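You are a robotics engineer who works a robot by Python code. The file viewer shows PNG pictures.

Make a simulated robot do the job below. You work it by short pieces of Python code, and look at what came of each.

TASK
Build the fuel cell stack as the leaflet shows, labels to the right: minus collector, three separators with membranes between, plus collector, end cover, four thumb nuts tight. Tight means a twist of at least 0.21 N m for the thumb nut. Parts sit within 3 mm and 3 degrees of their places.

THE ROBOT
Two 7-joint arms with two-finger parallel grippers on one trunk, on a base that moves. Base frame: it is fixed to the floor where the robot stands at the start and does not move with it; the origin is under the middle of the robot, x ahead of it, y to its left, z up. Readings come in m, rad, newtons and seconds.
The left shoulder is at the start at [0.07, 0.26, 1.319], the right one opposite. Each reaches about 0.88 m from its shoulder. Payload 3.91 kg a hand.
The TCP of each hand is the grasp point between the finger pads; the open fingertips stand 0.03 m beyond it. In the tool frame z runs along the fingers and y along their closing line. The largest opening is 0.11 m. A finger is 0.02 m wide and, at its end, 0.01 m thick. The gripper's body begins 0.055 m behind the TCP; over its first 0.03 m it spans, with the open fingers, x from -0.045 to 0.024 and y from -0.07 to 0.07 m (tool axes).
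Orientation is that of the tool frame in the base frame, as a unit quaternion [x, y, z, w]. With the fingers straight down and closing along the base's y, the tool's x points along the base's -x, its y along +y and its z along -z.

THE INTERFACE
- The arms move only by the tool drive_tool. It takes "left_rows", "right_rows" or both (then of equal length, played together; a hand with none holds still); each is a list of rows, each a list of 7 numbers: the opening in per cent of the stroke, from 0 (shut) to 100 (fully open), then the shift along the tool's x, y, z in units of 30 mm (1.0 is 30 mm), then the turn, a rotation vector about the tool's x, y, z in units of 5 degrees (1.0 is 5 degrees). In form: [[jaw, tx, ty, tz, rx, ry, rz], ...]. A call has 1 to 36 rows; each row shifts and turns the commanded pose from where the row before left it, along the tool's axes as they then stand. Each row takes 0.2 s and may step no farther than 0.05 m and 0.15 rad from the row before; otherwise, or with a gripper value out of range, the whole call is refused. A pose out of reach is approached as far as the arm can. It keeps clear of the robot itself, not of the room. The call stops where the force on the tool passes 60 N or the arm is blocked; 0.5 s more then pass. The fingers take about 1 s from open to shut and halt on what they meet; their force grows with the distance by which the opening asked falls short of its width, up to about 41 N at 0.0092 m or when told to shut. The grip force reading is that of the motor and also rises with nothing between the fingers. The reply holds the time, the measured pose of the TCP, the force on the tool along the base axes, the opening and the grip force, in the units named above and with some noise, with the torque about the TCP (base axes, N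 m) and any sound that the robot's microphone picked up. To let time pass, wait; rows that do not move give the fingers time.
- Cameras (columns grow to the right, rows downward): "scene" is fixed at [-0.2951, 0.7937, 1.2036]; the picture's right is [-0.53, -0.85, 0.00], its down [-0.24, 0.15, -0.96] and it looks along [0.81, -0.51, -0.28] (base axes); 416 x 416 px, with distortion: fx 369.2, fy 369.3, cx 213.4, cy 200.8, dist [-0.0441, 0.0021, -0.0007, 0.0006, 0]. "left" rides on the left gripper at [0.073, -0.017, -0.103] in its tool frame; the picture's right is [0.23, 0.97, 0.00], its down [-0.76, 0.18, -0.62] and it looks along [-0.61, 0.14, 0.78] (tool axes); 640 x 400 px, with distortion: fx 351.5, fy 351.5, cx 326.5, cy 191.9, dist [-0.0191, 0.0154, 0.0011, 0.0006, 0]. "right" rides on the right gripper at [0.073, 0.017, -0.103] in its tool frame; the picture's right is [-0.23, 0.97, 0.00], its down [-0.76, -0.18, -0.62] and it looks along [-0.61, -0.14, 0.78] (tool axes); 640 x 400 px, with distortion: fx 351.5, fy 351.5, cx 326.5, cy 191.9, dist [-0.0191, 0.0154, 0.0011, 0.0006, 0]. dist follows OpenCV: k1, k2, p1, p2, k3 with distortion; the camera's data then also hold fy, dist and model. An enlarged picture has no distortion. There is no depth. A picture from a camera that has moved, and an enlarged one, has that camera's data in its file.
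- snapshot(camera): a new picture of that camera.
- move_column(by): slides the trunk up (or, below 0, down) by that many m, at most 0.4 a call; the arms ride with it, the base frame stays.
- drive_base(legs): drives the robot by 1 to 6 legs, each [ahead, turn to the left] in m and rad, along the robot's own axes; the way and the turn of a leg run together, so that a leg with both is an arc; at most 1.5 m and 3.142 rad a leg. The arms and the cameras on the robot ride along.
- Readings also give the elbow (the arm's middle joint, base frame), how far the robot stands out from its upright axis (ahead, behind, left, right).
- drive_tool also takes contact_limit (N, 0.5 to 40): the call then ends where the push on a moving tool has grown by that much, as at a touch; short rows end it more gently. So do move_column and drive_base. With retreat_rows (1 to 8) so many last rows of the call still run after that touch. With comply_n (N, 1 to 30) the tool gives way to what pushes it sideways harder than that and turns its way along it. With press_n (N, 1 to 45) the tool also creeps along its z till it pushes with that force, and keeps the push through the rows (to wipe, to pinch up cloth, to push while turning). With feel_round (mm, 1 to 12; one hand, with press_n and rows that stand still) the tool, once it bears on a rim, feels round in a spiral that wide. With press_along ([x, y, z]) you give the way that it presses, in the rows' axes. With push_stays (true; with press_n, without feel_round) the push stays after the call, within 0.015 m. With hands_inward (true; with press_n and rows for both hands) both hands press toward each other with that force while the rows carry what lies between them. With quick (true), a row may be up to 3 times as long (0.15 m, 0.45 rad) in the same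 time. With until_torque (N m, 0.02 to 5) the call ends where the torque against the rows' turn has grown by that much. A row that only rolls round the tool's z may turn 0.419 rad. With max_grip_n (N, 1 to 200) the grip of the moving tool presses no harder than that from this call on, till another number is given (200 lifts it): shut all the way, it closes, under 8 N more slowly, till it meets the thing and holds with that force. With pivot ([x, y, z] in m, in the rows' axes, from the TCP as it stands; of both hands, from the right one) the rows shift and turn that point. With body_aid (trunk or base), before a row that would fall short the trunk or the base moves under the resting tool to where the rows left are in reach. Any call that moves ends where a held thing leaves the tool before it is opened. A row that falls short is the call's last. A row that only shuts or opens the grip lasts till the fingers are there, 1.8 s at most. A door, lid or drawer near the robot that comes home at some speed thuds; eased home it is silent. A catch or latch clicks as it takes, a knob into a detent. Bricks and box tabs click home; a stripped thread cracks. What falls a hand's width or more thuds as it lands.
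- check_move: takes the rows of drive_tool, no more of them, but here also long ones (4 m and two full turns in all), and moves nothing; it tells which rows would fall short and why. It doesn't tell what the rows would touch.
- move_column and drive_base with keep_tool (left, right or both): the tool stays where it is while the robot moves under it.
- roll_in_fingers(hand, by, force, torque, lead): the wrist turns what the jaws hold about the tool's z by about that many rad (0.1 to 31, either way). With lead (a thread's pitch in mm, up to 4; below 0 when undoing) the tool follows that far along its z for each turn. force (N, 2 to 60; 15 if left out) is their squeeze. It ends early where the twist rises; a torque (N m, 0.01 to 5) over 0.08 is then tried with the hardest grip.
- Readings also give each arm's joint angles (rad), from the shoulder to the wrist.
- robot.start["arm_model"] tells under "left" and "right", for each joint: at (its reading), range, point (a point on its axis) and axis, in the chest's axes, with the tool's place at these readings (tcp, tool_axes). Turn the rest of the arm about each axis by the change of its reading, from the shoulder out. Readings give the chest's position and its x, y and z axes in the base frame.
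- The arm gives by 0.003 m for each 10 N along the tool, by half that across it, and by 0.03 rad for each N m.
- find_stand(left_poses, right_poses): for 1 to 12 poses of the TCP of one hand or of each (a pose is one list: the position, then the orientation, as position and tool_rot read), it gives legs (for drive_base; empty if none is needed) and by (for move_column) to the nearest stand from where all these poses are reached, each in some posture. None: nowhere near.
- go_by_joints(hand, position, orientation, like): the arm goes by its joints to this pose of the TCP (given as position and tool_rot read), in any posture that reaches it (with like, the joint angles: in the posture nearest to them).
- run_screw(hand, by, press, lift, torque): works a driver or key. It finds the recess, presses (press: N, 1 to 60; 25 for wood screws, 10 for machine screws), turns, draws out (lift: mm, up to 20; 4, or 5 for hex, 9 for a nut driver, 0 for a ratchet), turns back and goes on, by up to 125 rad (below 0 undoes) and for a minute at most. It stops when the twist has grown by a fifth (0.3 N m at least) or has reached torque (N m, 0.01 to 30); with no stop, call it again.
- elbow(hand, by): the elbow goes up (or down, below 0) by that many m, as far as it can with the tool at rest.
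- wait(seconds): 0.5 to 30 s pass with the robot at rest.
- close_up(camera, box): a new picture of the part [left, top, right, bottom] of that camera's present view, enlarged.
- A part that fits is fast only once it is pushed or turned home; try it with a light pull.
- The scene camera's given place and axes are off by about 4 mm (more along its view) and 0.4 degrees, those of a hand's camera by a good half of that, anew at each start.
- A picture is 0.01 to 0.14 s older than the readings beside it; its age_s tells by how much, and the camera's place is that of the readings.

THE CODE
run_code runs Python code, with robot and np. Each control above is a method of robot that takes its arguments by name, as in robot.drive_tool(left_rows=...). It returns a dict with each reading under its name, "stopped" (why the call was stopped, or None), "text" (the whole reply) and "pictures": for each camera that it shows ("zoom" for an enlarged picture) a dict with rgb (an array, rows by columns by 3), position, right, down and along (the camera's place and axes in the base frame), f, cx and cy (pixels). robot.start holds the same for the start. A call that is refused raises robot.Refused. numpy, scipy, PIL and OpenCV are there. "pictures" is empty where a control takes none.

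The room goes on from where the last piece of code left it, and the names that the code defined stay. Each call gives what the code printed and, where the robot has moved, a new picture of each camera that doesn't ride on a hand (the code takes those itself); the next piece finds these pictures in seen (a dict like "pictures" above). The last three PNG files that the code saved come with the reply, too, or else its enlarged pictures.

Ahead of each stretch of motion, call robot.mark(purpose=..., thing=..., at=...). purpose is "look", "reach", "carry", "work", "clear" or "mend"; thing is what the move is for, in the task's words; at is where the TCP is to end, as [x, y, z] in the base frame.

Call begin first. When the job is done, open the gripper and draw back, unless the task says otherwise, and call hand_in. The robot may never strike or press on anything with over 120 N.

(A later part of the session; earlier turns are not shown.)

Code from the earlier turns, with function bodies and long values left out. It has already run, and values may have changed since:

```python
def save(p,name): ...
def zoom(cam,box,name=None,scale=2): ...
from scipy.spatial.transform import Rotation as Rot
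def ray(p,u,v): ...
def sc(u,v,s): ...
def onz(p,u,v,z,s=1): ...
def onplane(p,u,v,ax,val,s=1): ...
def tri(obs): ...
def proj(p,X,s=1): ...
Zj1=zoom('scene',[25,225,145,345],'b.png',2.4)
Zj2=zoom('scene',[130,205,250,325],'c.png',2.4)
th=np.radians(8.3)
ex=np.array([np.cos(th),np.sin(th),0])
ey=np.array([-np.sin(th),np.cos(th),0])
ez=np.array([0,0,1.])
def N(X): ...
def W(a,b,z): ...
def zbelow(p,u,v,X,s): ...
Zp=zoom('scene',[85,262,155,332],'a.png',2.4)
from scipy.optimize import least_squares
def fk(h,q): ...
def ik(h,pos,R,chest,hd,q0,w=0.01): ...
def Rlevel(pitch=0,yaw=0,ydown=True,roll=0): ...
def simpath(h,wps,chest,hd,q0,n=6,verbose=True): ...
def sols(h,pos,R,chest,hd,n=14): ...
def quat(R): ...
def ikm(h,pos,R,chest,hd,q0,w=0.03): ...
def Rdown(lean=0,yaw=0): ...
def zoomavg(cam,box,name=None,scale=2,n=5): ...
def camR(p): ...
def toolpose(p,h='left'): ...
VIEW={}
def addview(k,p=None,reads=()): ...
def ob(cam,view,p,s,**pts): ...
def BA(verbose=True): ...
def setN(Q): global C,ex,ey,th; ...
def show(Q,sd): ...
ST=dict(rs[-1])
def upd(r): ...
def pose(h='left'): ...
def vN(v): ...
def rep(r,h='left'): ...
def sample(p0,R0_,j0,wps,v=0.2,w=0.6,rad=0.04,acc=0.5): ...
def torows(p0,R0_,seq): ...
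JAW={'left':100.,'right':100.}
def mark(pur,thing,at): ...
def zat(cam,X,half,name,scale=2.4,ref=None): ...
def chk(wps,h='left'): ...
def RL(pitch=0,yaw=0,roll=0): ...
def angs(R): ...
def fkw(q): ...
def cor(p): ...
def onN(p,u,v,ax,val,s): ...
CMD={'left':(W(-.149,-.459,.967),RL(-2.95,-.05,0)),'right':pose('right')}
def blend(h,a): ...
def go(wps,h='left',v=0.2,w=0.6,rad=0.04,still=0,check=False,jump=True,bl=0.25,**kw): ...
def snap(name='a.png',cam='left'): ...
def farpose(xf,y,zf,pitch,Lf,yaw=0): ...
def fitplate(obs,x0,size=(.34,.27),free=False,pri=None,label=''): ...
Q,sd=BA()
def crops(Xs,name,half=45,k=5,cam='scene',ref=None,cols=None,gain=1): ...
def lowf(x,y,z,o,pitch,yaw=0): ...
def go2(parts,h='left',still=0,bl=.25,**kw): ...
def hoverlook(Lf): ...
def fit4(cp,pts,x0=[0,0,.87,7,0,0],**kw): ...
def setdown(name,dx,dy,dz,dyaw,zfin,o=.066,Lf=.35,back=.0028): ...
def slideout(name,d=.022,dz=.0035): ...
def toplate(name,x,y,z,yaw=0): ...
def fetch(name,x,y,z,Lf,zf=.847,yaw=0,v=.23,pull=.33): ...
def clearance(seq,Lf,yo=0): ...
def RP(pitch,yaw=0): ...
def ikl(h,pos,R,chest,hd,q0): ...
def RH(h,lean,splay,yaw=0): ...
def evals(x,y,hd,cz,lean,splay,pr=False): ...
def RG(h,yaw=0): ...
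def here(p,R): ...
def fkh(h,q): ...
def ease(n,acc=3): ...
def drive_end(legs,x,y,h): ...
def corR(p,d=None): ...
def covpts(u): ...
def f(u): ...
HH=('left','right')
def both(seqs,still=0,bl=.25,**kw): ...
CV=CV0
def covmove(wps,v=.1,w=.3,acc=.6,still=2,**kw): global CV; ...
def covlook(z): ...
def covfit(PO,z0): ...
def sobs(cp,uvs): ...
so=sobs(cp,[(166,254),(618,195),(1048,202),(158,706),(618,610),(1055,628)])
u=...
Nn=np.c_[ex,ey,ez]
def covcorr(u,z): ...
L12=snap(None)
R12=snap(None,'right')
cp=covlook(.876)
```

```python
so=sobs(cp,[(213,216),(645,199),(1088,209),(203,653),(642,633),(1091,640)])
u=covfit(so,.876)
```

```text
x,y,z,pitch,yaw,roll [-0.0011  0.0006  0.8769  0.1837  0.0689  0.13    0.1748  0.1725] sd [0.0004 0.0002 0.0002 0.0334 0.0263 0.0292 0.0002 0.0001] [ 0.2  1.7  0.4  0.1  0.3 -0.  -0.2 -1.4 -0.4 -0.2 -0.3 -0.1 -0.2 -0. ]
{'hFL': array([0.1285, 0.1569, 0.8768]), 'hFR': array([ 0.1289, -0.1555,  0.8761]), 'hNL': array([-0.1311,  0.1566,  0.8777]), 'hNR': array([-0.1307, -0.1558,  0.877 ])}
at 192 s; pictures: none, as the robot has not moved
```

```python
u2=u.copy(); u2[0]*=.8; u2[1]*=.8
w1=covcorr(u2,.8735); w2=covcorr(u2,.844)
r=covmove([w1+(.001,),w2],v=.011,w=.02,acc=.4,still=0,contact_limit=6)
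S12=zoomavg('scene',[25,160,245,340],'c.png',3,n=2); cp=covlook(.848)
```

```text
t 196.2 stop stopped in row 18 (left hand): the force on the tool changed by as much as was asked; the commanded pose now lies on the row's line, as far along as the tool got N [-0.0062  0.0909  0.9028] pitch,yaw,roll [ 40.94 -43.6   35.03] w 0.0134 g 40.9 F [  1.4   2.  -16.1] M [0.03 0.23 0.05] q [ 0.41  1.01 -0.97  1.63 -0.36 -0.06 -1.3 ]
    ["left joints allow a turn about the tool's z of: [1.745, -4.887]", "right joints allow a turn about the tool's z of: [2.967, -3.142]", "stopped in row 18 (left hand): the force on the tool changed by as much as was asked; the commanded pose now lies on the row's line, as far along as the tool got"]
t 196.2 stop stopped in row 18 (left hand): the force on the tool changed by as much as was asked; the commanded pose now lies on the row's line, as far along as the tool got N [-0.0072 -0.0923  0.9007] pitch,yaw,roll [ 41.    42.17 143.95] w 0.0139 g 41.2 F [  0.2  -2.2 -13.9] M [-0.09 -0.04 -0.03] q [ 1.16 -0.11 -2.17  1.34 -0.1  -0.74 -0.33]
    ["left joints allow a turn about the tool's z of: [1.745, -4.887]", "right joints allow a turn about the tool's z of: [2.967, -3.142]", "stopped in row 18 (left hand): the force on the tool changed by as much as was asked; the commanded pose now lies on the row's line, as far along as the tool got"]
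at 196 s; pictures: scene, c.png, a.png
```

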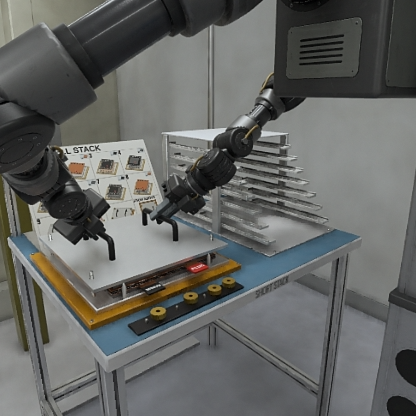

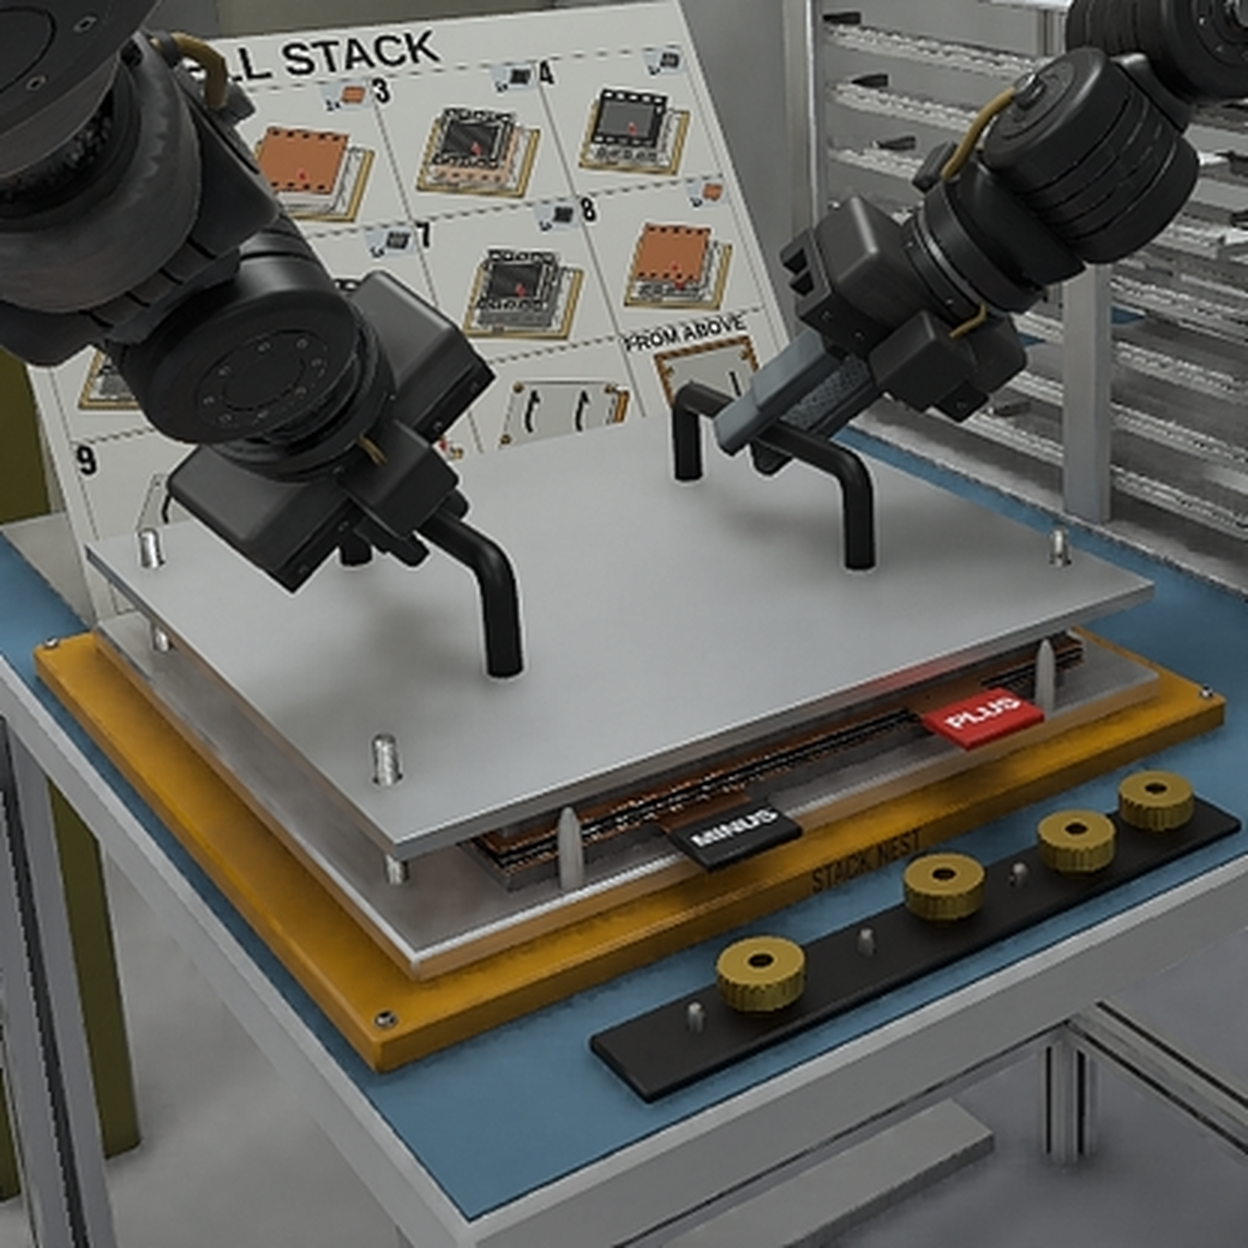

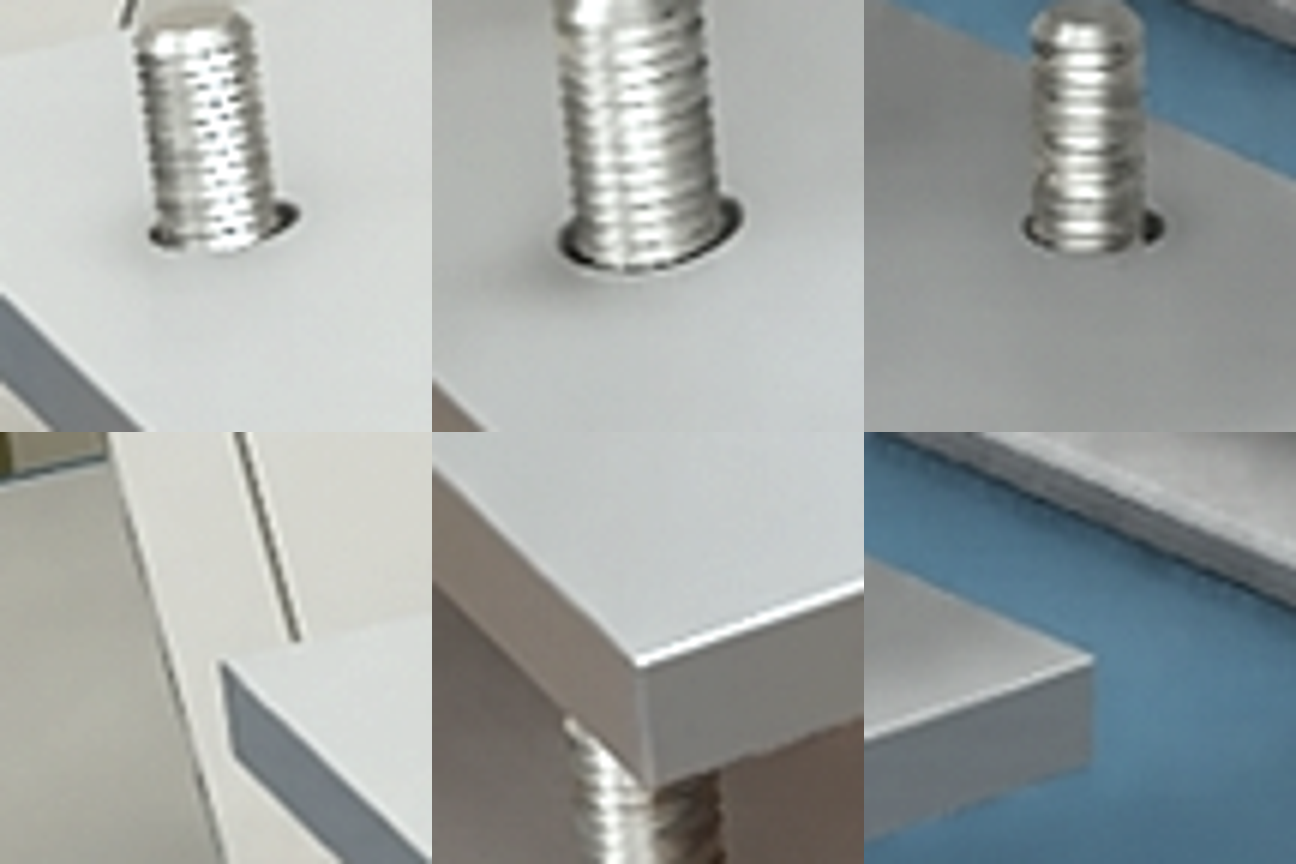

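```python
r=both({h:[(CMD[h][0]-d*ez,CMD[h][1],0) for d in (.001,.002,.0028)] for h in HH},still=1,bl=0)
mark('clear','end cover',CMD['left'][0]+.08*ez)
r=both({h:[(CMD[h][0],CMD[h][1],36)] for h in HH},bl=1)
cp=covlook(.848)
NUT={k:N(Q[k]) for k in('n1','n2','n3','n4')}; print(NUT)
def RD(a): return Rdown(0,a)   # a=0: closing along y, camera toward robot
chN=N(ST['chest position']); qL=np.array(ST['left_joint angles'])
for cz in (1.38,1.31,1.25):
    print(cz)
    for nm,p,a in [('n1',(-.25,.08,.818),-55),('n1up',(-.25,.08,.92),-55),('n4',(-.25,-.105,.818),-100),('n4up',(-.25,-.105,.94),-100),('NL',(-.13,.156,.895),-90),('NR',(-.13,-.156,.895),-90),('FL',(.13,.156,.89),-90),('FR',(.13,-.156,.89),-90)]:
        q,e,m,P=ikl('left',W(*p),RD(a),W(chN[0],chN[1],cz),th,np.array([.6,.6,-1,1.7,-.6,-.7,-.5])); print(' ',nm,np.round(q,2),round(e,3),round(m,2),np.round(N(P[3]),2))
```

```text
t 197.1 stop None N [-0.0063  0.0908  0.9027] pitch,yaw,roll [ 40.94 -43.41  35.22] w 0.0134 g 40.9 F [  0.7   4.  -12.3] M [ 0.17  0.28 -0.01] q [ 0.42  1.   -0.97  1.63 -0.36 -0.06 -1.3 ]
    ["left joints allow a turn about the tool's z of: [1.745, -4.887]", "right joints allow a turn about the tool's z of: [2.967, -3.142]"]
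t 197.1 stop None N [-0.0072 -0.0924  0.9006] pitch,yaw,roll [ 40.87  42.25 144.03] w 0.0139 g 41.3 F [-0.  -1.5 -7.8] M [-0.16 -0.04 -0.11] q [ 1.16 -0.11 -2.17  1.34 -0.1  -0.74 -0.33]
    ["left joints allow a turn about the tool's z of: [1.745, -4.887]", "right joints allow a turn about the tool's z of: [2.967, -3.142]"]
t 199.1 stop None N [-0.0086  0.0897  0.9022] pitch,yaw,roll [ 41.06 -43.51  35.13] w 0.0399 g 0.1 F [-0.5  0.1  0.2] M [0.02 0.01 0.01] q [ 0.41  1.01 -0.97  1.63 -0.36 -0.06 -1.3 ]
    ['left_mean force: [-0.2, -0.06, -2.95]', 'right_mean force: [0.57, 0.63, -2.9]', "left joints allow a turn about the tool's z of: [1.745, -4.887]", "right joints allow a turn about the tool's z of: [2.967, -3.142]"]
t 199.1 stop None N [-0.011  -0.0941  0.903 ] pitch,yaw,roll [ 40.94  42.36 144.14] w 0.0395 g 0.1 F [ 0.4 -0.3  0. ] M [-0.03  0.    0.  ] q [ 1.16 -0.11 -2.17  1.34 -0.1  -0.74 -0.33]
    ['left_mean force: [-0.2, -0.06, -2.95]', 'right_mean force: [0.57, 0.63, -2.9]', "left joints allow a turn about the tool's z of: [1.745, -4.887]", "right joints allow a turn about the tool's z of: [2.967, -3.142]"]
{'n1': array([-0.2518,  0.0801,  0.802 ]), 'n2': array([-0.2472, -0.0013,  0.8019]), 'n3': array([-0.254, -0.06 ,  0.802]), 'n4': array([-0.2501, -0.105 ,  0.8018])}
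1.38
  n1 [ 0.81  0.91 -1.81  1.97 -0.87 -0.72  1.46] 0.0 0.54 [-0.27  0.3   1.2 ]
  n1up [ 1.22  0.92 -2.09  2.3  -1.05 -0.67  1.86] 0.001 0.22 [-0.22  0.3   1.28]
  n4 [ 1.02  0.28 -2.11  1.91 -1.06 -0.72  1.4 ] 0.0 0.41 [-0.15  0.1   1.17]
  n4up [ 0.51  0.5  -1.7   2.32  1.18 -2.   -1.19] 0.067 0.01 [-0.29  0.17  1.08]
  NL [ 1.23  0.99 -1.95  1.84 -0.96 -0.34  0.77] 0.0 0.5 [-0.24  0.32  1.29]
  NR [ 0.1  -0.01 -0.56  1.84  0.14 -1.93 -1.14] 0.002 0.08 [-0.39 -0.    1.01]
  FL [ 0.88  0.28  0.03  0.47 -0.67 -1.32 -1.16] 0.002 0.43 [-0.15  0.12  1.17]
  FR [ 0.9  -0.16 -0.24  0.47 -0.44 -1.36 -0.86] 0.001 0.24 [-0.14 -0.05  1.17]
1.31
  n1 [ 1.09  0.93 -2.01  2.2  -1.   -0.7   1.74] 0.0 0.31 [-0.24  0.3   1.18]
  n1up [ 1.52  0.89 -2.25  2.5  -1.12 -0.57  2.1 ] 0.003 0.02 [-0.2   0.29  1.28]
  n4 [ 1.24  0.2  -2.21  2.14 -1.12 -0.65  1.73] 0.001 0.34 [-0.1   0.07  1.17]
  n4up [ 1.63  0.05 -2.25  2.47 -1.06 -0.47  2.11] 0.003 0.04 [-0.07  0.01  1.31]
  NL [ 1.49  1.04 -2.07  2.   -1.06 -0.27  0.91] 0.0 0.4 [-0.24  0.33  1.28]
  NR [ 0.08 -0.04 -0.49  2.02  0.   -2.   -1.08] 0.137 0.01 [-0.39 -0.01  0.94]
  FL [ 1.43  0.38 -2.14  0.61 -1.07  0.41  0.37] 0.001 0.4 [-0.1   0.13  1.24]
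  FR [ 0.98 -0.14 -0.16  0.55 -0.98 -1.5  -0.38] 0.0 0.27 [-0.13 -0.04  1.13]
1.25
  n1 [ 1.34  0.91 -2.15  2.38 -1.09 -0.64  1.96] 0.001 0.13 [-0.21  0.3   1.17]
  n1up [ 1.9   0.81 -2.56  2.5  -0.88 -0.32  2.04] 0.13 0.01 [-0.19  0.28  1.31]
  n4 [ 0.71  0.46 -1.97  2.36  1.39 -2.   -1.14] 0.074 0.01 [-0.23  0.16  0.98]
  n4up [ 2.05 -0.17 -2.52  2.5  -0.5  -0.3   2.03] 0.074 0.01 [-0.11 -0.06  1.4 ]
  NL [ 1.71  1.06 -2.15  2.12 -1.14 -0.17  1.  ] 0.0 0.33 [-0.24  0.33  1.26]
  NR [ 1.7   0.12 -2.12  2.07 -1.04 -0.13  1.88] 0.0 0.43 [-0.07  0.04  1.28]
  FL [ 1.57  0.45 -2.17  0.81 -1.11  0.4   0.45] 0.0 0.35 [-0.1   0.16  1.23]
  FR [ 1.02 -0.19  0.08  0.6  -1.23 -1.75 -0.23] 0.003 0.21 [-0.12 -0.05  1.08]
at 199 s; pictures: scene, a.png
```

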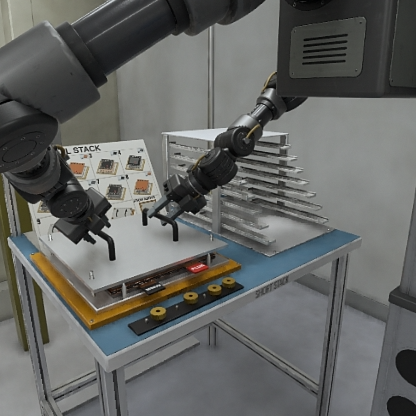

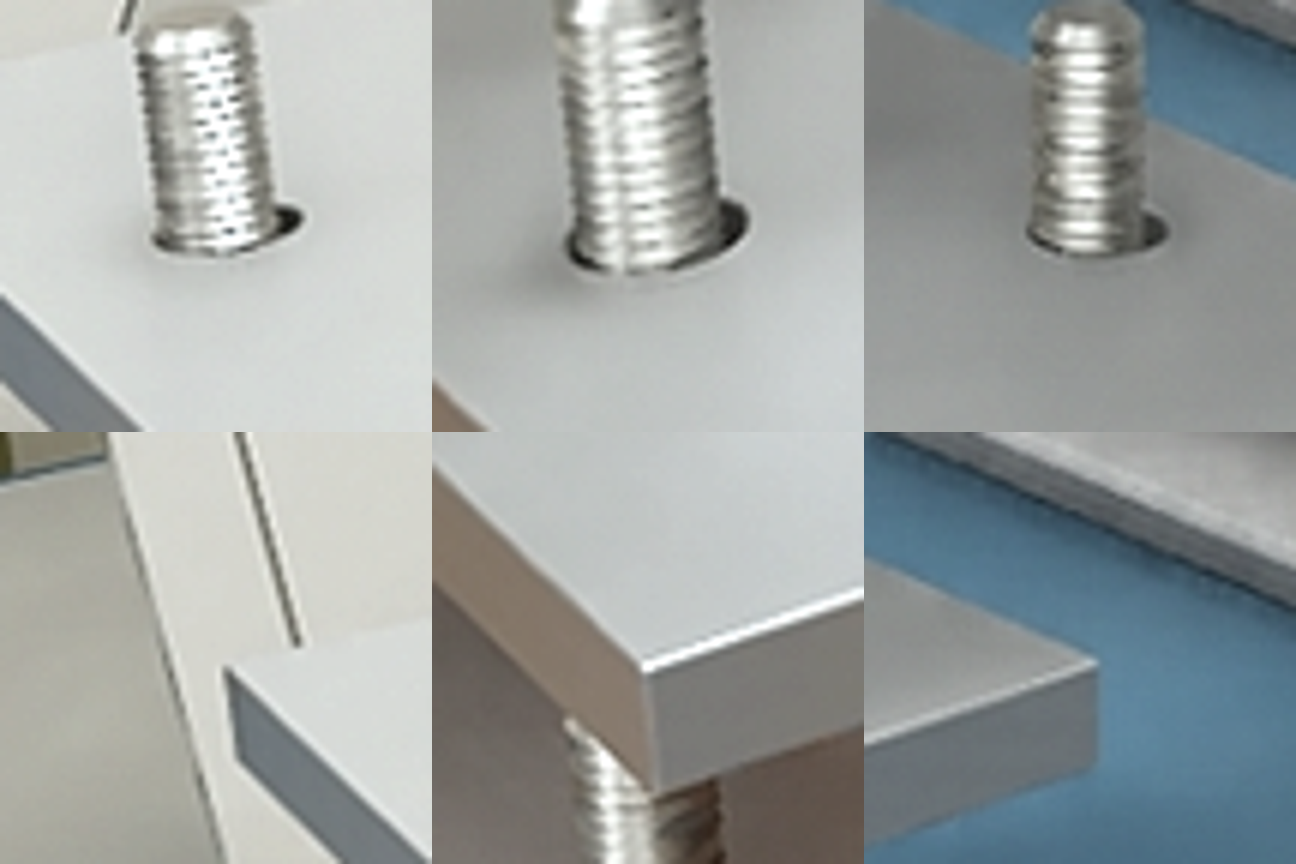

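```python
so=sobs(cp,[(229,227),(659,234),(1098,232),(225,666),(649,668),(1099,660)]); u=covfit(so,.847)
STUD=dict(NL=(-.1298,.1562),FR=(.1298,-.1562),FL=(.1298,.1562),NR=(-.1298,-.1562))
PLAN=[('n1',125,'NL',165),('n4',110,'FR',160),('n2',125,'FL',170),('n3',217,'NR',160)]
def tour(dz,plan=PLAN):
    c,Rc_=CMD['left']; w=[(c-Rc_[:,2]*.05,Rc_)]
    for k,a,s,b in plan:
        n=NUT[k]; w+=[(W(n[0],n[1],.93+dz),RD(a)),(W(n[0],n[1],.818+dz),RD(a)),(W(n[0],n[1],.92+dz),RD(a)),(W(*STUD[s],.93+dz),RD(b)),(W(*STUD[s],.88+dz),RD(b)),(W(*STUD[s],.93+dz),RD(b))]
    return w
for dz in (0,.04,.07): print(dz); chk(tour(dz))
```

```text
x,y,z,pitch,yaw,roll [-0.0016 -0.0001  0.8475  0.0064 -0.0322  0.0369  0.1744  0.1725] sd [0.0004 0.0002 0.0002 0.0345 0.0261 0.0298 0.0002 0.0001] [ 0.1  1.1  0.6  0.   0.3 -1.1 -0.1 -0.8 -0.5 -0.2 -0.3  1.  -0.6  0. ]
{'hFL': array([0.1283, 0.156 , 0.8475]), 'hFR': array([ 0.1281, -0.1564,  0.8473]), 'hNL': array([-0.1313,  0.1561,  0.8476]), 'hNR': array([-0.1315, -0.1563,  0.8474])}
0
left hand would fall short: row 11, 12, 13, 14, 23, 24, 25 (row 11: the arm would meet the other arm; short by 0.355 m and 0.82 rad; the last pose is in reach with the trunk moved by -0.2 m; with body_aid the robot looks for a place from which the rows are in reach)
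0.04
left hand would fall short: row 11, 12, 13, 14, 23, 24, 25 (row 11: the arm would meet the other arm; short by 0.326 m and 0.75 rad; the last pose is in reach with the trunk moved by -0.15 m; with body_aid the robot looks for a place from which the rows are in reach)
0.07
left hand would fall short: row 11, 12, 13, 14, 23, 24, 25 (row 11: the arm would meet the other arm; short by 0.255 m and 0.576 rad; the last pose is in reach with the trunk moved by -0.1 m; with body_aid the robot looks for a place from which the rows are in reach)
at 199 s; pictures: scene
```

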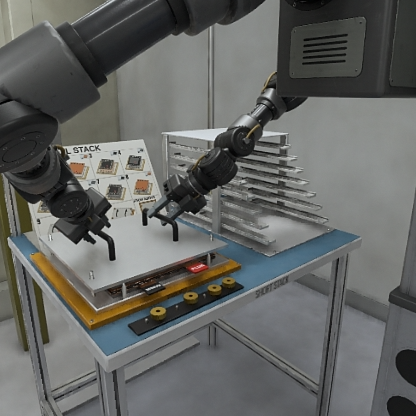

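```python
cR0,RR0=CMD['right']; PARK=[(cR0-RR0[:,2]*.06,RR0),(W(-.13,-.22,1.13),RR0),(W(-.10,-.66,1.20),RR0)]
def chk2(wl):
    wr=PARK+PARK[-1:]*(len(wl)-3)
    print(robot.check_move(left_rows=torows(*CMD['left'],[a+(40,) for a in wl]),right_rows=torows(*CMD['right'],[a+(40,) for a in wr]))['text'])
for dz in (0,.04,.07):
    print(dz)
    try: chk2(tour(dz))
    except robot.Refused as e: print(e)
```

```text
0
left hand would fall short: row 12 (row 12: joint 3 at its end (1 is at the shoulder); short by 0.021 m and 0.0 rad; the last pose is in reach with the trunk moved by -0.2 m; with body_aid the robot looks for a place from which the rows are in reach)
right hand would fall short: row 3, 4, 5, 6, 7, 8, 9, 10 (row 3: joint 4 at its end (1 is at the shoulder); short by 0.392 m and 0.0 rad; another posture of the arm reaches the last pose; with body_aid the robot looks for a place from which the rows are in reach)
0.04
right hand would fall short: row 3, 4, 5, 6, 7, 8, 9, 10 (row 3: joint 4 at its end (1 is at the shoulder); short by 0.392 m and 0.0 rad; another posture of the arm reaches the last pose; with body_aid the robot looks for a place from which the rows are in reach)
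0.07
left hand would fall short: row 14 (row 14: joint 3, 4 at its end (1 is at the shoulder); short by 0.009 m and 0.017 rad; the last pose is in reach with the trunk moved by -0.1 m; with body_aid the robot looks for a place from which the rows are in reach)
right hand would fall short: row 3, 4, 5, 6, 7, 8, 9, 10 (row 3: joint 4 at its end (1 is at the shoulder); short by 0.392 m and 0.0 rad; another posture of the arm reaches the last pose; with body_aid the robot looks for a place from which the rows are in reach)
at 199 s; pictures: scene
```

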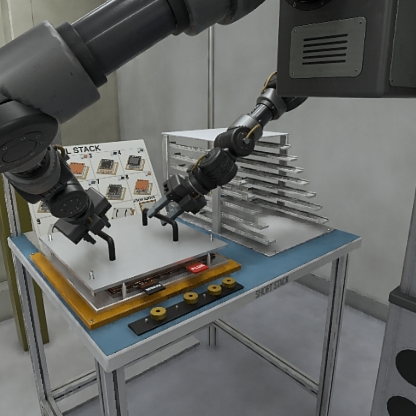

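```python
PARK=[(cR0-RR0[:,2]*.06,RR0),(W(0,-.15,1.17),RR0),(W(.08,-.52,1.23),RR0)]
chk2(tour(.05))
c,Rc_=CMD['left']; n=NUT['n1']
sR=sample(cR0,RR0,36,[PARK[0]+(36,.02),PARK[1]+(36,.08),PARK[2]+(36,)],v=.2)
for v in np.arange(.06,.2,.002):
    sL=sample(c,Rc_,36,[(c-Rc_[:,2]*.06,Rc_,36,.02),(W(n[0],n[1],.94),RD(125),43)],v=v)
    if len(sL)<=len(sR): break
sL+=sL[-1:]*(len(sR)-len(sL)); print(v,len(sL))
for p,R,j in sL[::2]: print(np.round(N(p),3),np.round(min((p+R@np.array([a,b*(j*.00055+.012),.03]))[2] for a in(-.01,.01) for b in(-1,1)),3))
t=robot.check_move(left_rows=torows(c,Rc_,sL[1::2]+[a+(40,) for a in tour(.05)[2:]]),right_rows=torows(cR0,RR0,sR[1::2]+sR[-1:]*23))['text']; print(t)
if t.startswith('every'):
    mark('clear','end cover',sL[-1][0])
    r=both({'left':sL,'right':sR}); assert not r['stopped']
    mark('reach','first thumb nut',W(n[0],n[1],.818))
    r=robot.move_column(by=-.05); rep(r); rep(r,'right'); print(N(r['chest position']),N(r['left_elbow']),N(r['right_elbow']))
    for h in HH: CMD[h]=(CMD[h][0]-.05*ez,CMD[h][1]); blend(h,.6)
    L13=snap(); addview(13,L13,[r])
```

```text
every row is in reach
0.08200000000000002 19
[-0.01   0.091  0.904] 0.861
[-0.025  0.105  0.921] 0.878
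[-0.047  0.118  0.94 ] 0.896
[-0.079  0.114  0.941] 0.898
[-0.111  0.107  0.941] 0.9
[-0.143  0.101  0.941] 0.901
[-0.175  0.095  0.941] 0.903
[-0.207  0.089  0.94 ] 0.906
[-0.239  0.083  0.94 ] 0.909
[-0.252  0.08   0.94 ] 0.91
every row is in reach
t 203.3 stop None N [-0.2519  0.0799  0.9345] pitch,yaw,roll [ 89.08 -31.9  113.51] w 0.0457 g 0.0 F [-0.4  0.6 -0.1] M [-0.    0.06 -0.01] q [ 0.83  1.   -1.48  2.37 -1.44 -0.67 -1.24]
    ["left joints allow a turn about the tool's z of: [1.745, -4.189]", "right joints allow a turn about the tool's z of: [3.491, -2.443]"]
t 203.3 stop None N [ 0.079  -0.5189  1.2277] pitch,yaw,roll [ 40.94  42.36 144.14] w 0.0395 g 0.0 F [ 0.4 -0.2 -0.1] M [0.02 0.01 0.01] q [ 1.68  1.05 -1.64  1.93 -0.73 -0.06 -0.49]
    ["left joints allow a turn about the tool's z of: [1.745, -4.189]", "right joints allow a turn about the tool's z of: [3.491, -2.443]"]
t 204.5 stop None N [-0.252   0.0815  0.8849] pitch,yaw,roll [ 89.08 -31.84 113.46] w 0.0457 g 0.1 F [-0.3 -0.2 -0.2] M [-0.03 -0.02 -0.01] q [ 0.84  1.   -1.49  2.37 -1.44 -0.66 -1.23]
t 204.5 stop None N [ 0.0791 -0.5206  1.1787] pitch,yaw,roll [ 40.87  42.25 144.03] w 0.0395 g 0.0 F [-0.9  0.  -0.5] M [0.02 0.02 0.03] q [ 1.68  1.05 -1.64  1.93 -0.73 -0.06 -0.49]
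[-0.5206 -0.2427  1.3289] [-0.2728  0.3144  1.1779] [-0.2412 -0.8171  1.352 ]
at 204 s; pictures: scene, a.png
```

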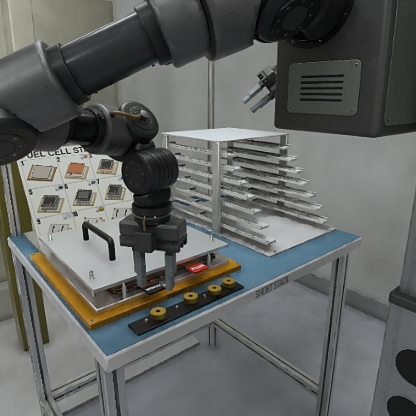

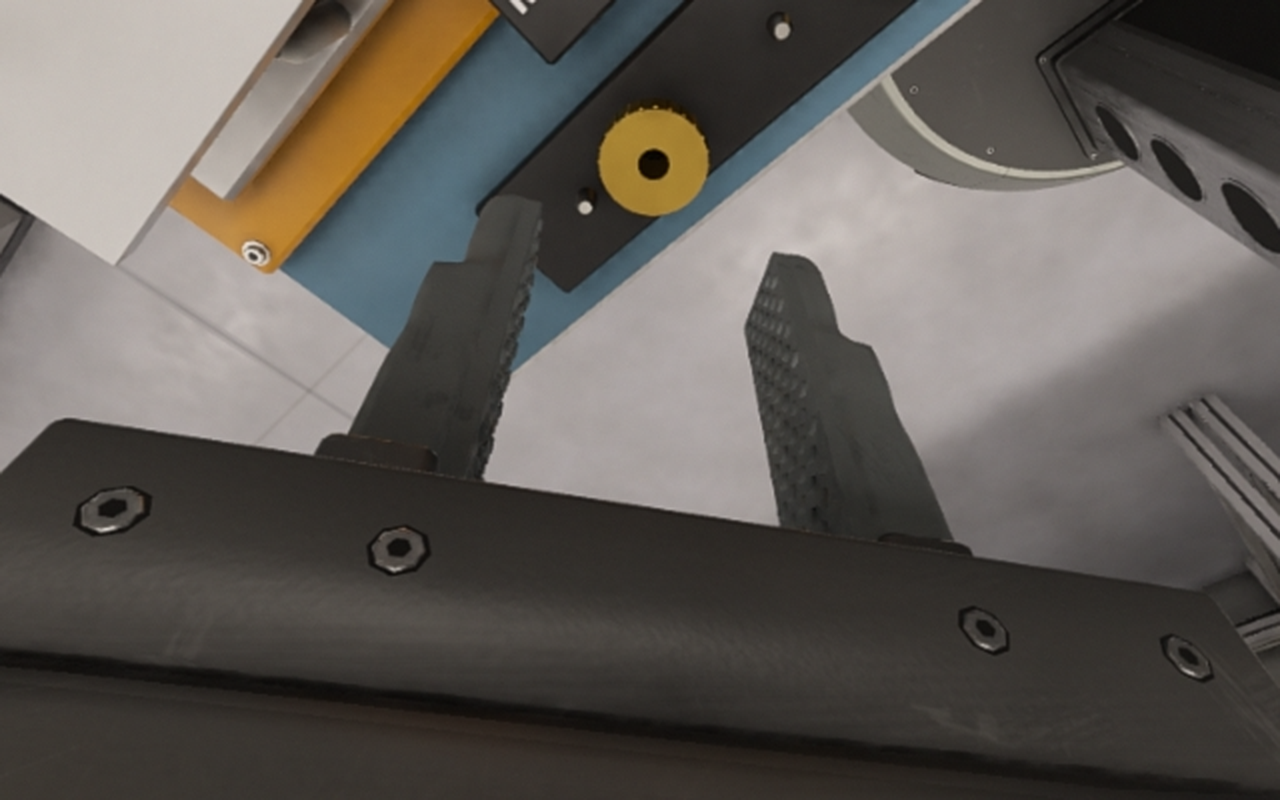

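```python
def tilt(R): z=vN(R[:,2]); x=vN(R[:,0]); return np.round([np.degrees(z[0]),np.degrees(z[1]),(np.degrees(np.arctan2(x[1],x[0]))-180)%360],2)
angs=tilt
CMD['left']=VIEW[13]; print(N(CMD['left'][0]),tilt(CMD['left'][1]))
print(onN(L13,654,164,2,.802,2),onN(L13,599,160,2,.802,2),onN(L13,709,164,2,.802,2),N(tri([(cor(L13),654,164,2),(cor(Zj2),235,878,2.4)])[0]))
print(N(tri([(cor(L13),585,207,2),(cor(Zj2),138,947,2.4)])[0]),N(tri([(cor(L13),782,31,2),(cor(Zj2),392,836,2.4)])[0]))
cq=crops([W(*NUT['n1'])-.008*ez],'c.png',half=65,k=8,gain=1.5,cols=1)
```

```text
[-0.252   0.0814  0.885 ] [  0.75  -0.45 124.63]
[-0.2507  0.079   0.802 ] [-0.24    0.0891  0.802 ] [-0.2606  0.0681  0.802 ] [-0.2508  0.0793  0.8012]
[-0.2491  0.1046  0.793 ] [-0.2494  0.0346  0.7933]
at 204 s; pictures: c.png
```

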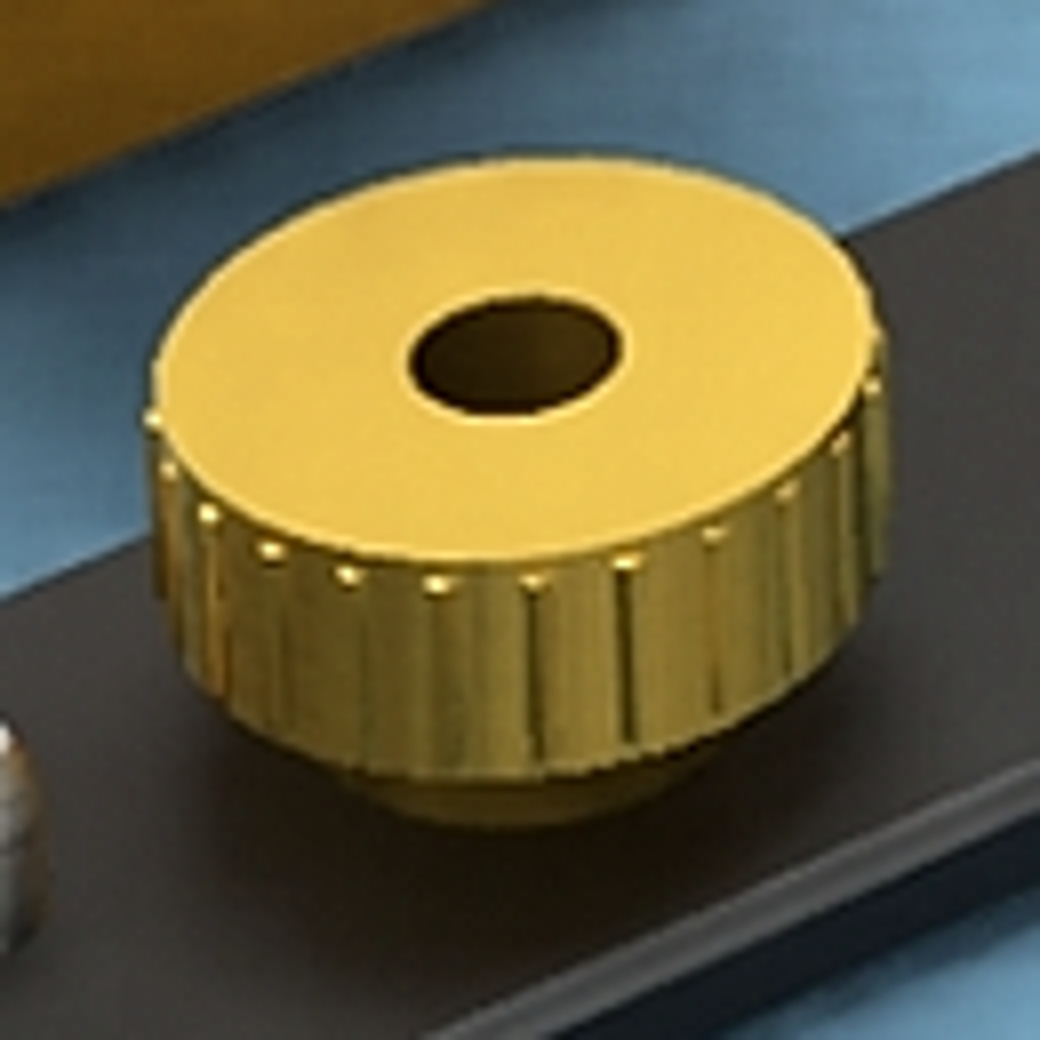

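```python
import inspect
print(CMD['left'], JAW, NUT, STUD)
p=snap('l.png','left')
```

```text
(array([0.2861, 0.557 , 0.885 ]), array([[ 0.6821, -0.7311,  0.0141],
       [-0.7311, -0.6822, -0.0059],
       [ 0.014 , -0.0063, -0.9999]])) {'left': np.float64(43.0), 'right': np.float64(36.0)} {'n1': array([-0.2518,  0.0801,  0.802 ]), 'n2': array([-0.2472, -0.0013,  0.8019]), 'n3': array([-0.254, -0.06 ,  0.802]), 'n4': array([-0.2501, -0.105 ,  0.8018])} {'NL': (-0.1298, 0.1562), 'FR': (0.1298, -0.1562), 'FL': (0.1298, 0.1562), 'NR': (-0.1298, -0.1562)}
at 204 s; pictures: l.png
```

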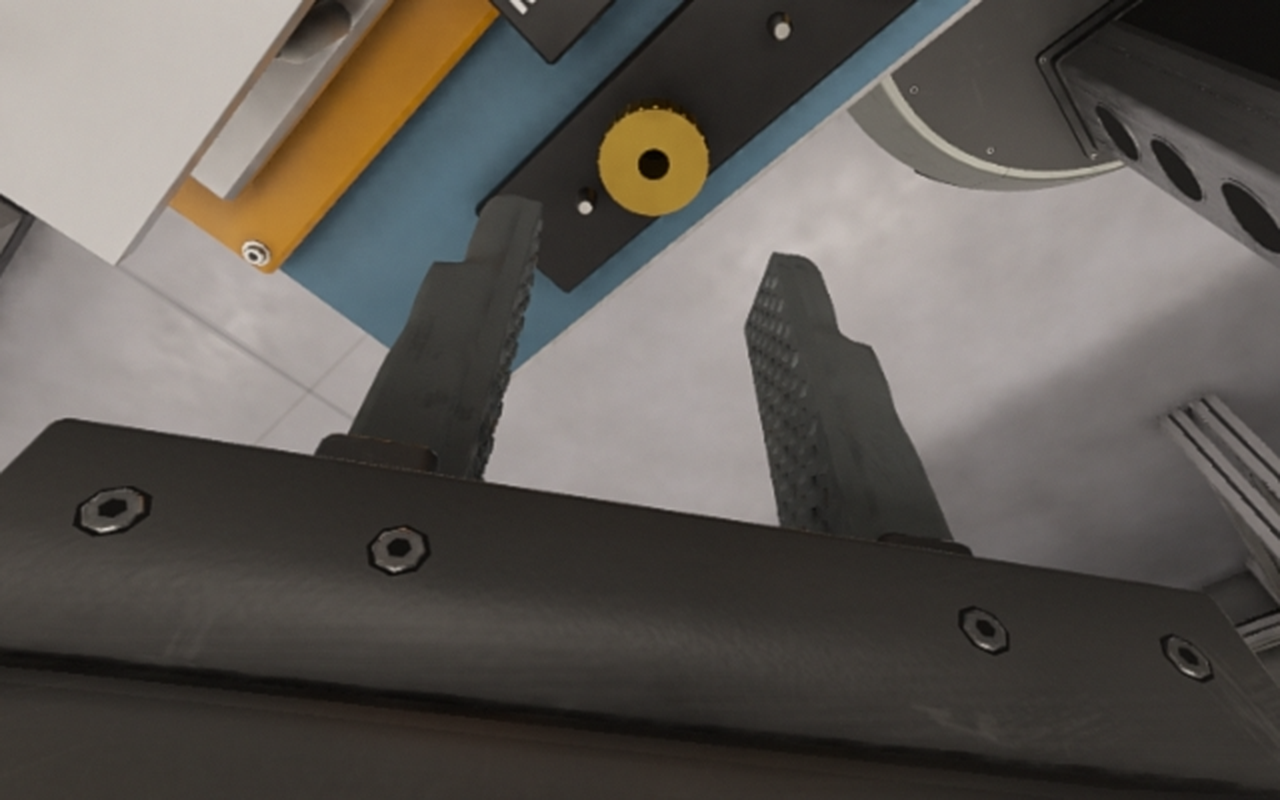

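```python
import cv2
def nutfit(p,ztop=0.8015,show=None):
    """centre of the yellow top face(s) in a hand picture -> N coords"""
    rgb=p['rgb'].astype(float); r,g,b=rgb[...,0],rgb[...,1],rgb[...,2]
    m=((g>0.68*r)&(b<0.55*g)&(r>90)).astype(np.uint8)
    cs,_=cv2.findContours(m,cv2.RETR_EXTERNAL,cv2.CHAIN_APPROX_NONE); out=[]
    for c in cs:
        if cv2.contourArea(c)<250: continue
        P=np.array([onN(p,u,v,2,ztop,1) for u,v in c[:,0,:]])[:,:2]
        w=np.ones(len(P))
        for it in range(6):
            A=np.c_[2*P,np.ones(len(P))]; s=np.linalg.lstsq(A*w[:,None],(P**2).sum(1)*w,rcond=None)[0]; R_=np.sqrt(s[2]+s[:2]@s[:2])
            e=np.linalg.norm(P-s[:2],axis=1)-R_; w=1/np.sqrt(1+(e/0.0004)**2)
        out.append((s[:2].round(4),round(R_,4),round(float(np.median(abs(e))),5)))
    return out
print(nutfit(p), onN(p,654,163,2,0.8015,2))
for i in range(3): print(nutfit(snap(None,'left')))
```

```text
[(array([-0.2504,  0.0793]), np.float64(0.0143), 0.0002), (array([-0.1665,  0.1354]), np.float64(0.0408), 0.00847)] [-0.2506  0.0789  0.8015]
[(array([-0.2504,  0.0793]), np.float64(0.0143), 0.0002), (array([-0.1791,  0.1346]), np.float64(0.0321), 0.01286)]
[(array([-0.2503,  0.0792]), np.float64(0.0143), 0.0002), (array([-0.1848,  0.1354]), np.float64(0.029), 0.01489)]
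[(array([-0.2503,  0.0792]), np.float64(0.0143), 0.0002), (array([-0.1799,  0.1348]), np.float64(0.0311), 0.01265)]
at 204 s; pictures: none, as the robot has not moved
```

```python
n=np.array([-0.2504,0.0792]); tgt=W(n[0],n[1],0.819)
mark('reach','first thumb nut',tgt)
r=go([(W(n[0],n[1],0.85),RD(125),41),(tgt,RD(125),41)],v=0.12,bl=0)
p=snap('l.png','left'); print(nutfit(p))
```

```text
t 206.1 stop None N [-0.2511  0.0787  0.8198] pitch,yaw,roll [  0.1   -0.06 124.85] w 0.0457 g 0.1 F [-0.2 -0.1 -0.6] M [0.   0.03 0.01] q [ 0.79  0.96 -1.63  2.14 -1.15 -0.74 -1.5 ]
    ["left joints allow a turn about the tool's z of: [1.396, -4.538]"]
[(array([-0.2502,  0.08  ]), np.float64(0.0143), 0.00014), (array([-0.2052,  0.1376]), np.float64(0.0291), 0.00707), (array([-0.2487,  0.0008]), np.float64(0.0112), 0.00154)]
at 206 s; pictures: scene, l.png
```

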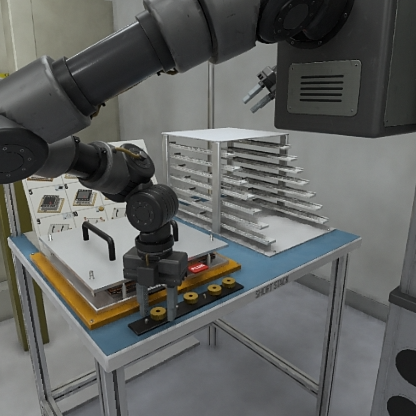

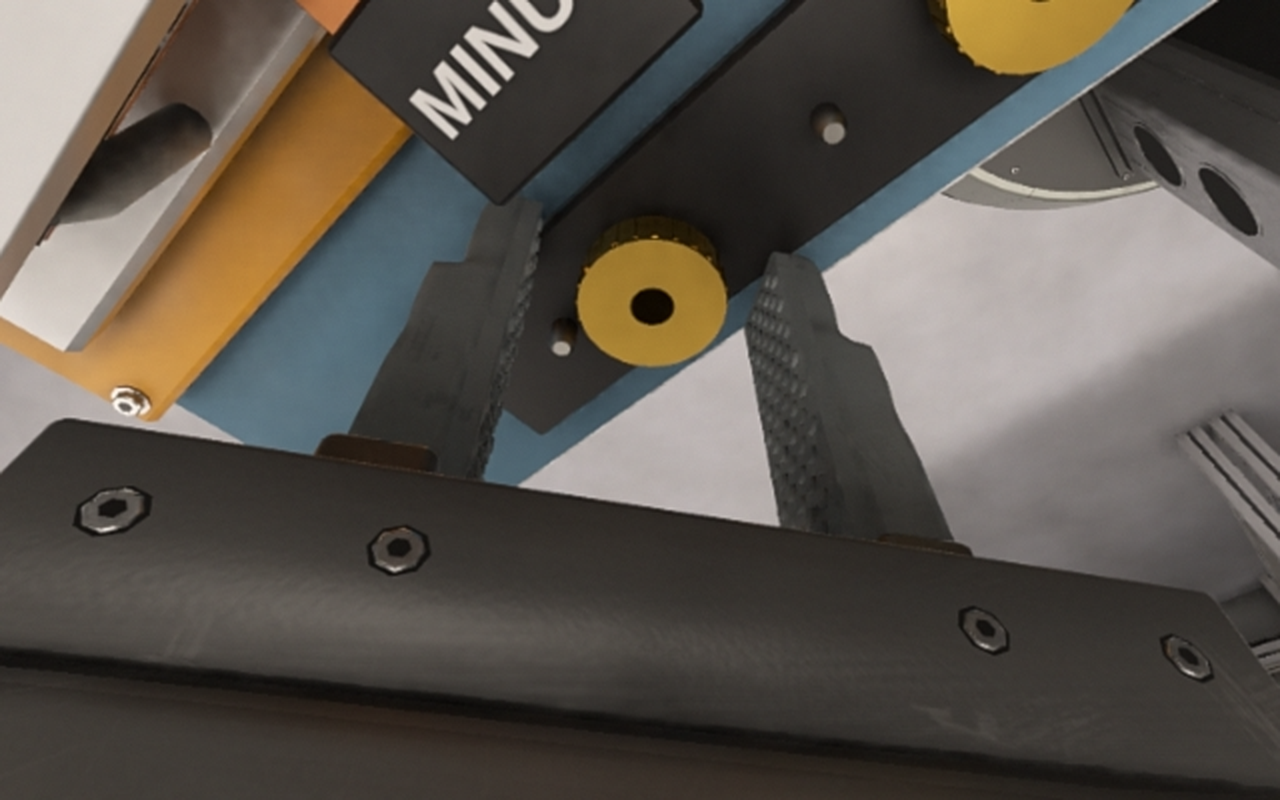

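```python
def intool(p,Xn):
    t,Rt=toolpose(p); return Rt.T@(W(*Xn)-t)
for i in range(4):
    p=snap(None,'left'); f=[a for a in nutfit(p) if abs(a[1]-.0143)<.001][0]; print(f, intool(p,[*f[0],0.8015]), N(toolpose(p)[0]))
cs=crops([W(n[0],n[1],0.797)],'c.png',half=110,k=5,gain=1.6,cols=1)
```

```text
(array([-0.2502,  0.08  ]), np.float64(0.0143), 0.00014) [-0.0014  0.0006  0.0173] [-0.249   0.0792  0.8188]
(array([-0.2502,  0.08  ]), np.float64(0.0143), 0.00014) [-0.0014  0.0006  0.0173] [-0.249   0.0792  0.8188]
(array([-0.2502,  0.08  ]), np.float64(0.0143), 0.00014) [-0.0014  0.0006  0.0173] [-0.249   0.0792  0.8188]
(array([-0.2502,  0.08  ]), np.float64(0.0143), 0.00015) [-0.0014  0.0006  0.0173] [-0.249   0.0792  0.8188]
at 206 s; pictures: c.png
```

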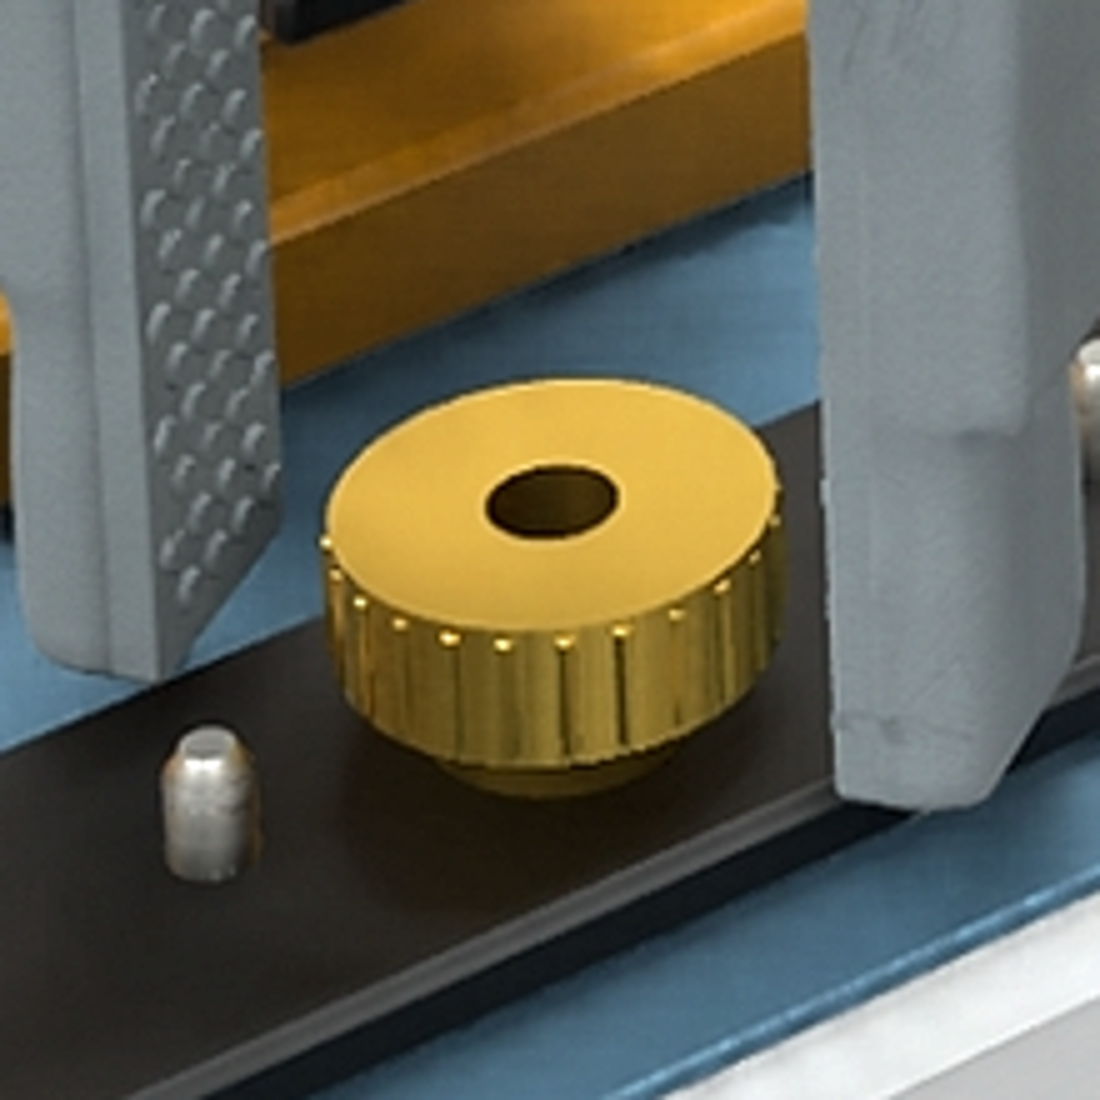

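```python
c=cs[0]
A=onN(c,160,681,2,0.7895,5); B=onN(c,276,533,2,0.7895,5); C=onN(c,835,797,2,0.7895,5); H=onN(c,553,502,2,0.8015,5)
print(A,B,C,H, np.linalg.norm(A-B), np.linalg.norm(A-C), 'mid',(B+C)/2)
print(tri([(cor(c),553,502,5),(cor(p),652,306,2)]))
print(Q)
print(N(CMD['left'][0]))
```

```text
[-0.2364  0.101   0.7895] [-0.2266  0.0863  0.7895] [-0.2757  0.0743  0.7895] [-0.4323  1.0236  0.8015] 0.017633799230110582 0.0474713265201129 mid [-0.2512  0.0803  0.7895]
(array([0.2875, 0.5555, 0.8011]), array([0.0004, 0.0004]))
{'S': array([ 0.0035, -0.0005, -0.0014, -0.001 ,  0.0023,  0.0021]), 'L': array([-0.0019,  0.001 ,  0.0026, -0.0036, -0.0025,  0.0013]), ('v', 0): array([ 0.0002, -0.    , -0.    , -0.0007, -0.0002,  0.0006]), ('v', 1): array([-0.0003,  0.    , -0.0002,  0.0006,  0.0003, -0.0001]), ('v', 2): array([ 0.0002,  0.0001,  0.0003,  0.0002, -0.0001, -0.0001]), ('v', 3): array([-0.0001, -0.0001,  0.    , -0.    , -0.0001, -0.0002]), ('v', 5): array([-0.0001, -0.    , -0.0001, -0.0004, -0.0004, -0.0003]), 'nest': array([0.0034, 0.0013, 0.0014, 0.1752, 0.1102, 0.05  , 0.1402, 0.8385,
       0.1297, 0.1562, 0.8629, 0.1647, 0.1296, 0.8172]), 'tool': array([ 0.0232,  0.046 ,  0.0252, -0.0652,  0.0097,  0.0559,  0.0291]), 'l0L': array([0.543 , 0.1847, 1.0288]), 'l1L': array([0.5159, 0.1778, 0.9936]), 'covNL': array([0.5769, 0.2107, 1.0885]), 'hNL': array([0.6233, 0.2019, 1.0896]), 'n1': array([0.2865, 0.5557, 0.802 ]), 'n2': array([0.3028, 0.4758, 0.8019]), 'n3': array([0.3047, 0.4168, 0.802 ]), 'n4': array([0.3151, 0.3728, 0.8018]), 'scNR': array([0.3836, 0.2988, 0.7971]), 'peg1': array([0.2844, 0.5807, 0.7938]), 'peg2': array([0.295 , 0.5112, 0.7936]), 'peg3': array([0.3049, 0.4421, 0.7937]), 'scNL': array([0.329 , 0.6712, 0.7976]), 'l2L': array([0.4875, 0.1754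, 0.9585]), 'l3L': array([0.4596, 0.1732, 0.9228]), 'l4L': array([0.4329, 0.1648, 0.8869]), 'l5L': array([0.4043, 0.1633, 0.8509]), 'l6L': array([0.3755, 0.1611, 0.8153]), 'l6R': array([ 0.4153, -0.1057,  0.8145]), 'l5R': array([ 0.4427, -0.1018,  0.8518]), 'l1R': array([ 0.5571, -0.0908,  0.9935])}
[0.6277 0.3934 0.0295]
at 206 s; pictures: none, as the robot has not moved
```

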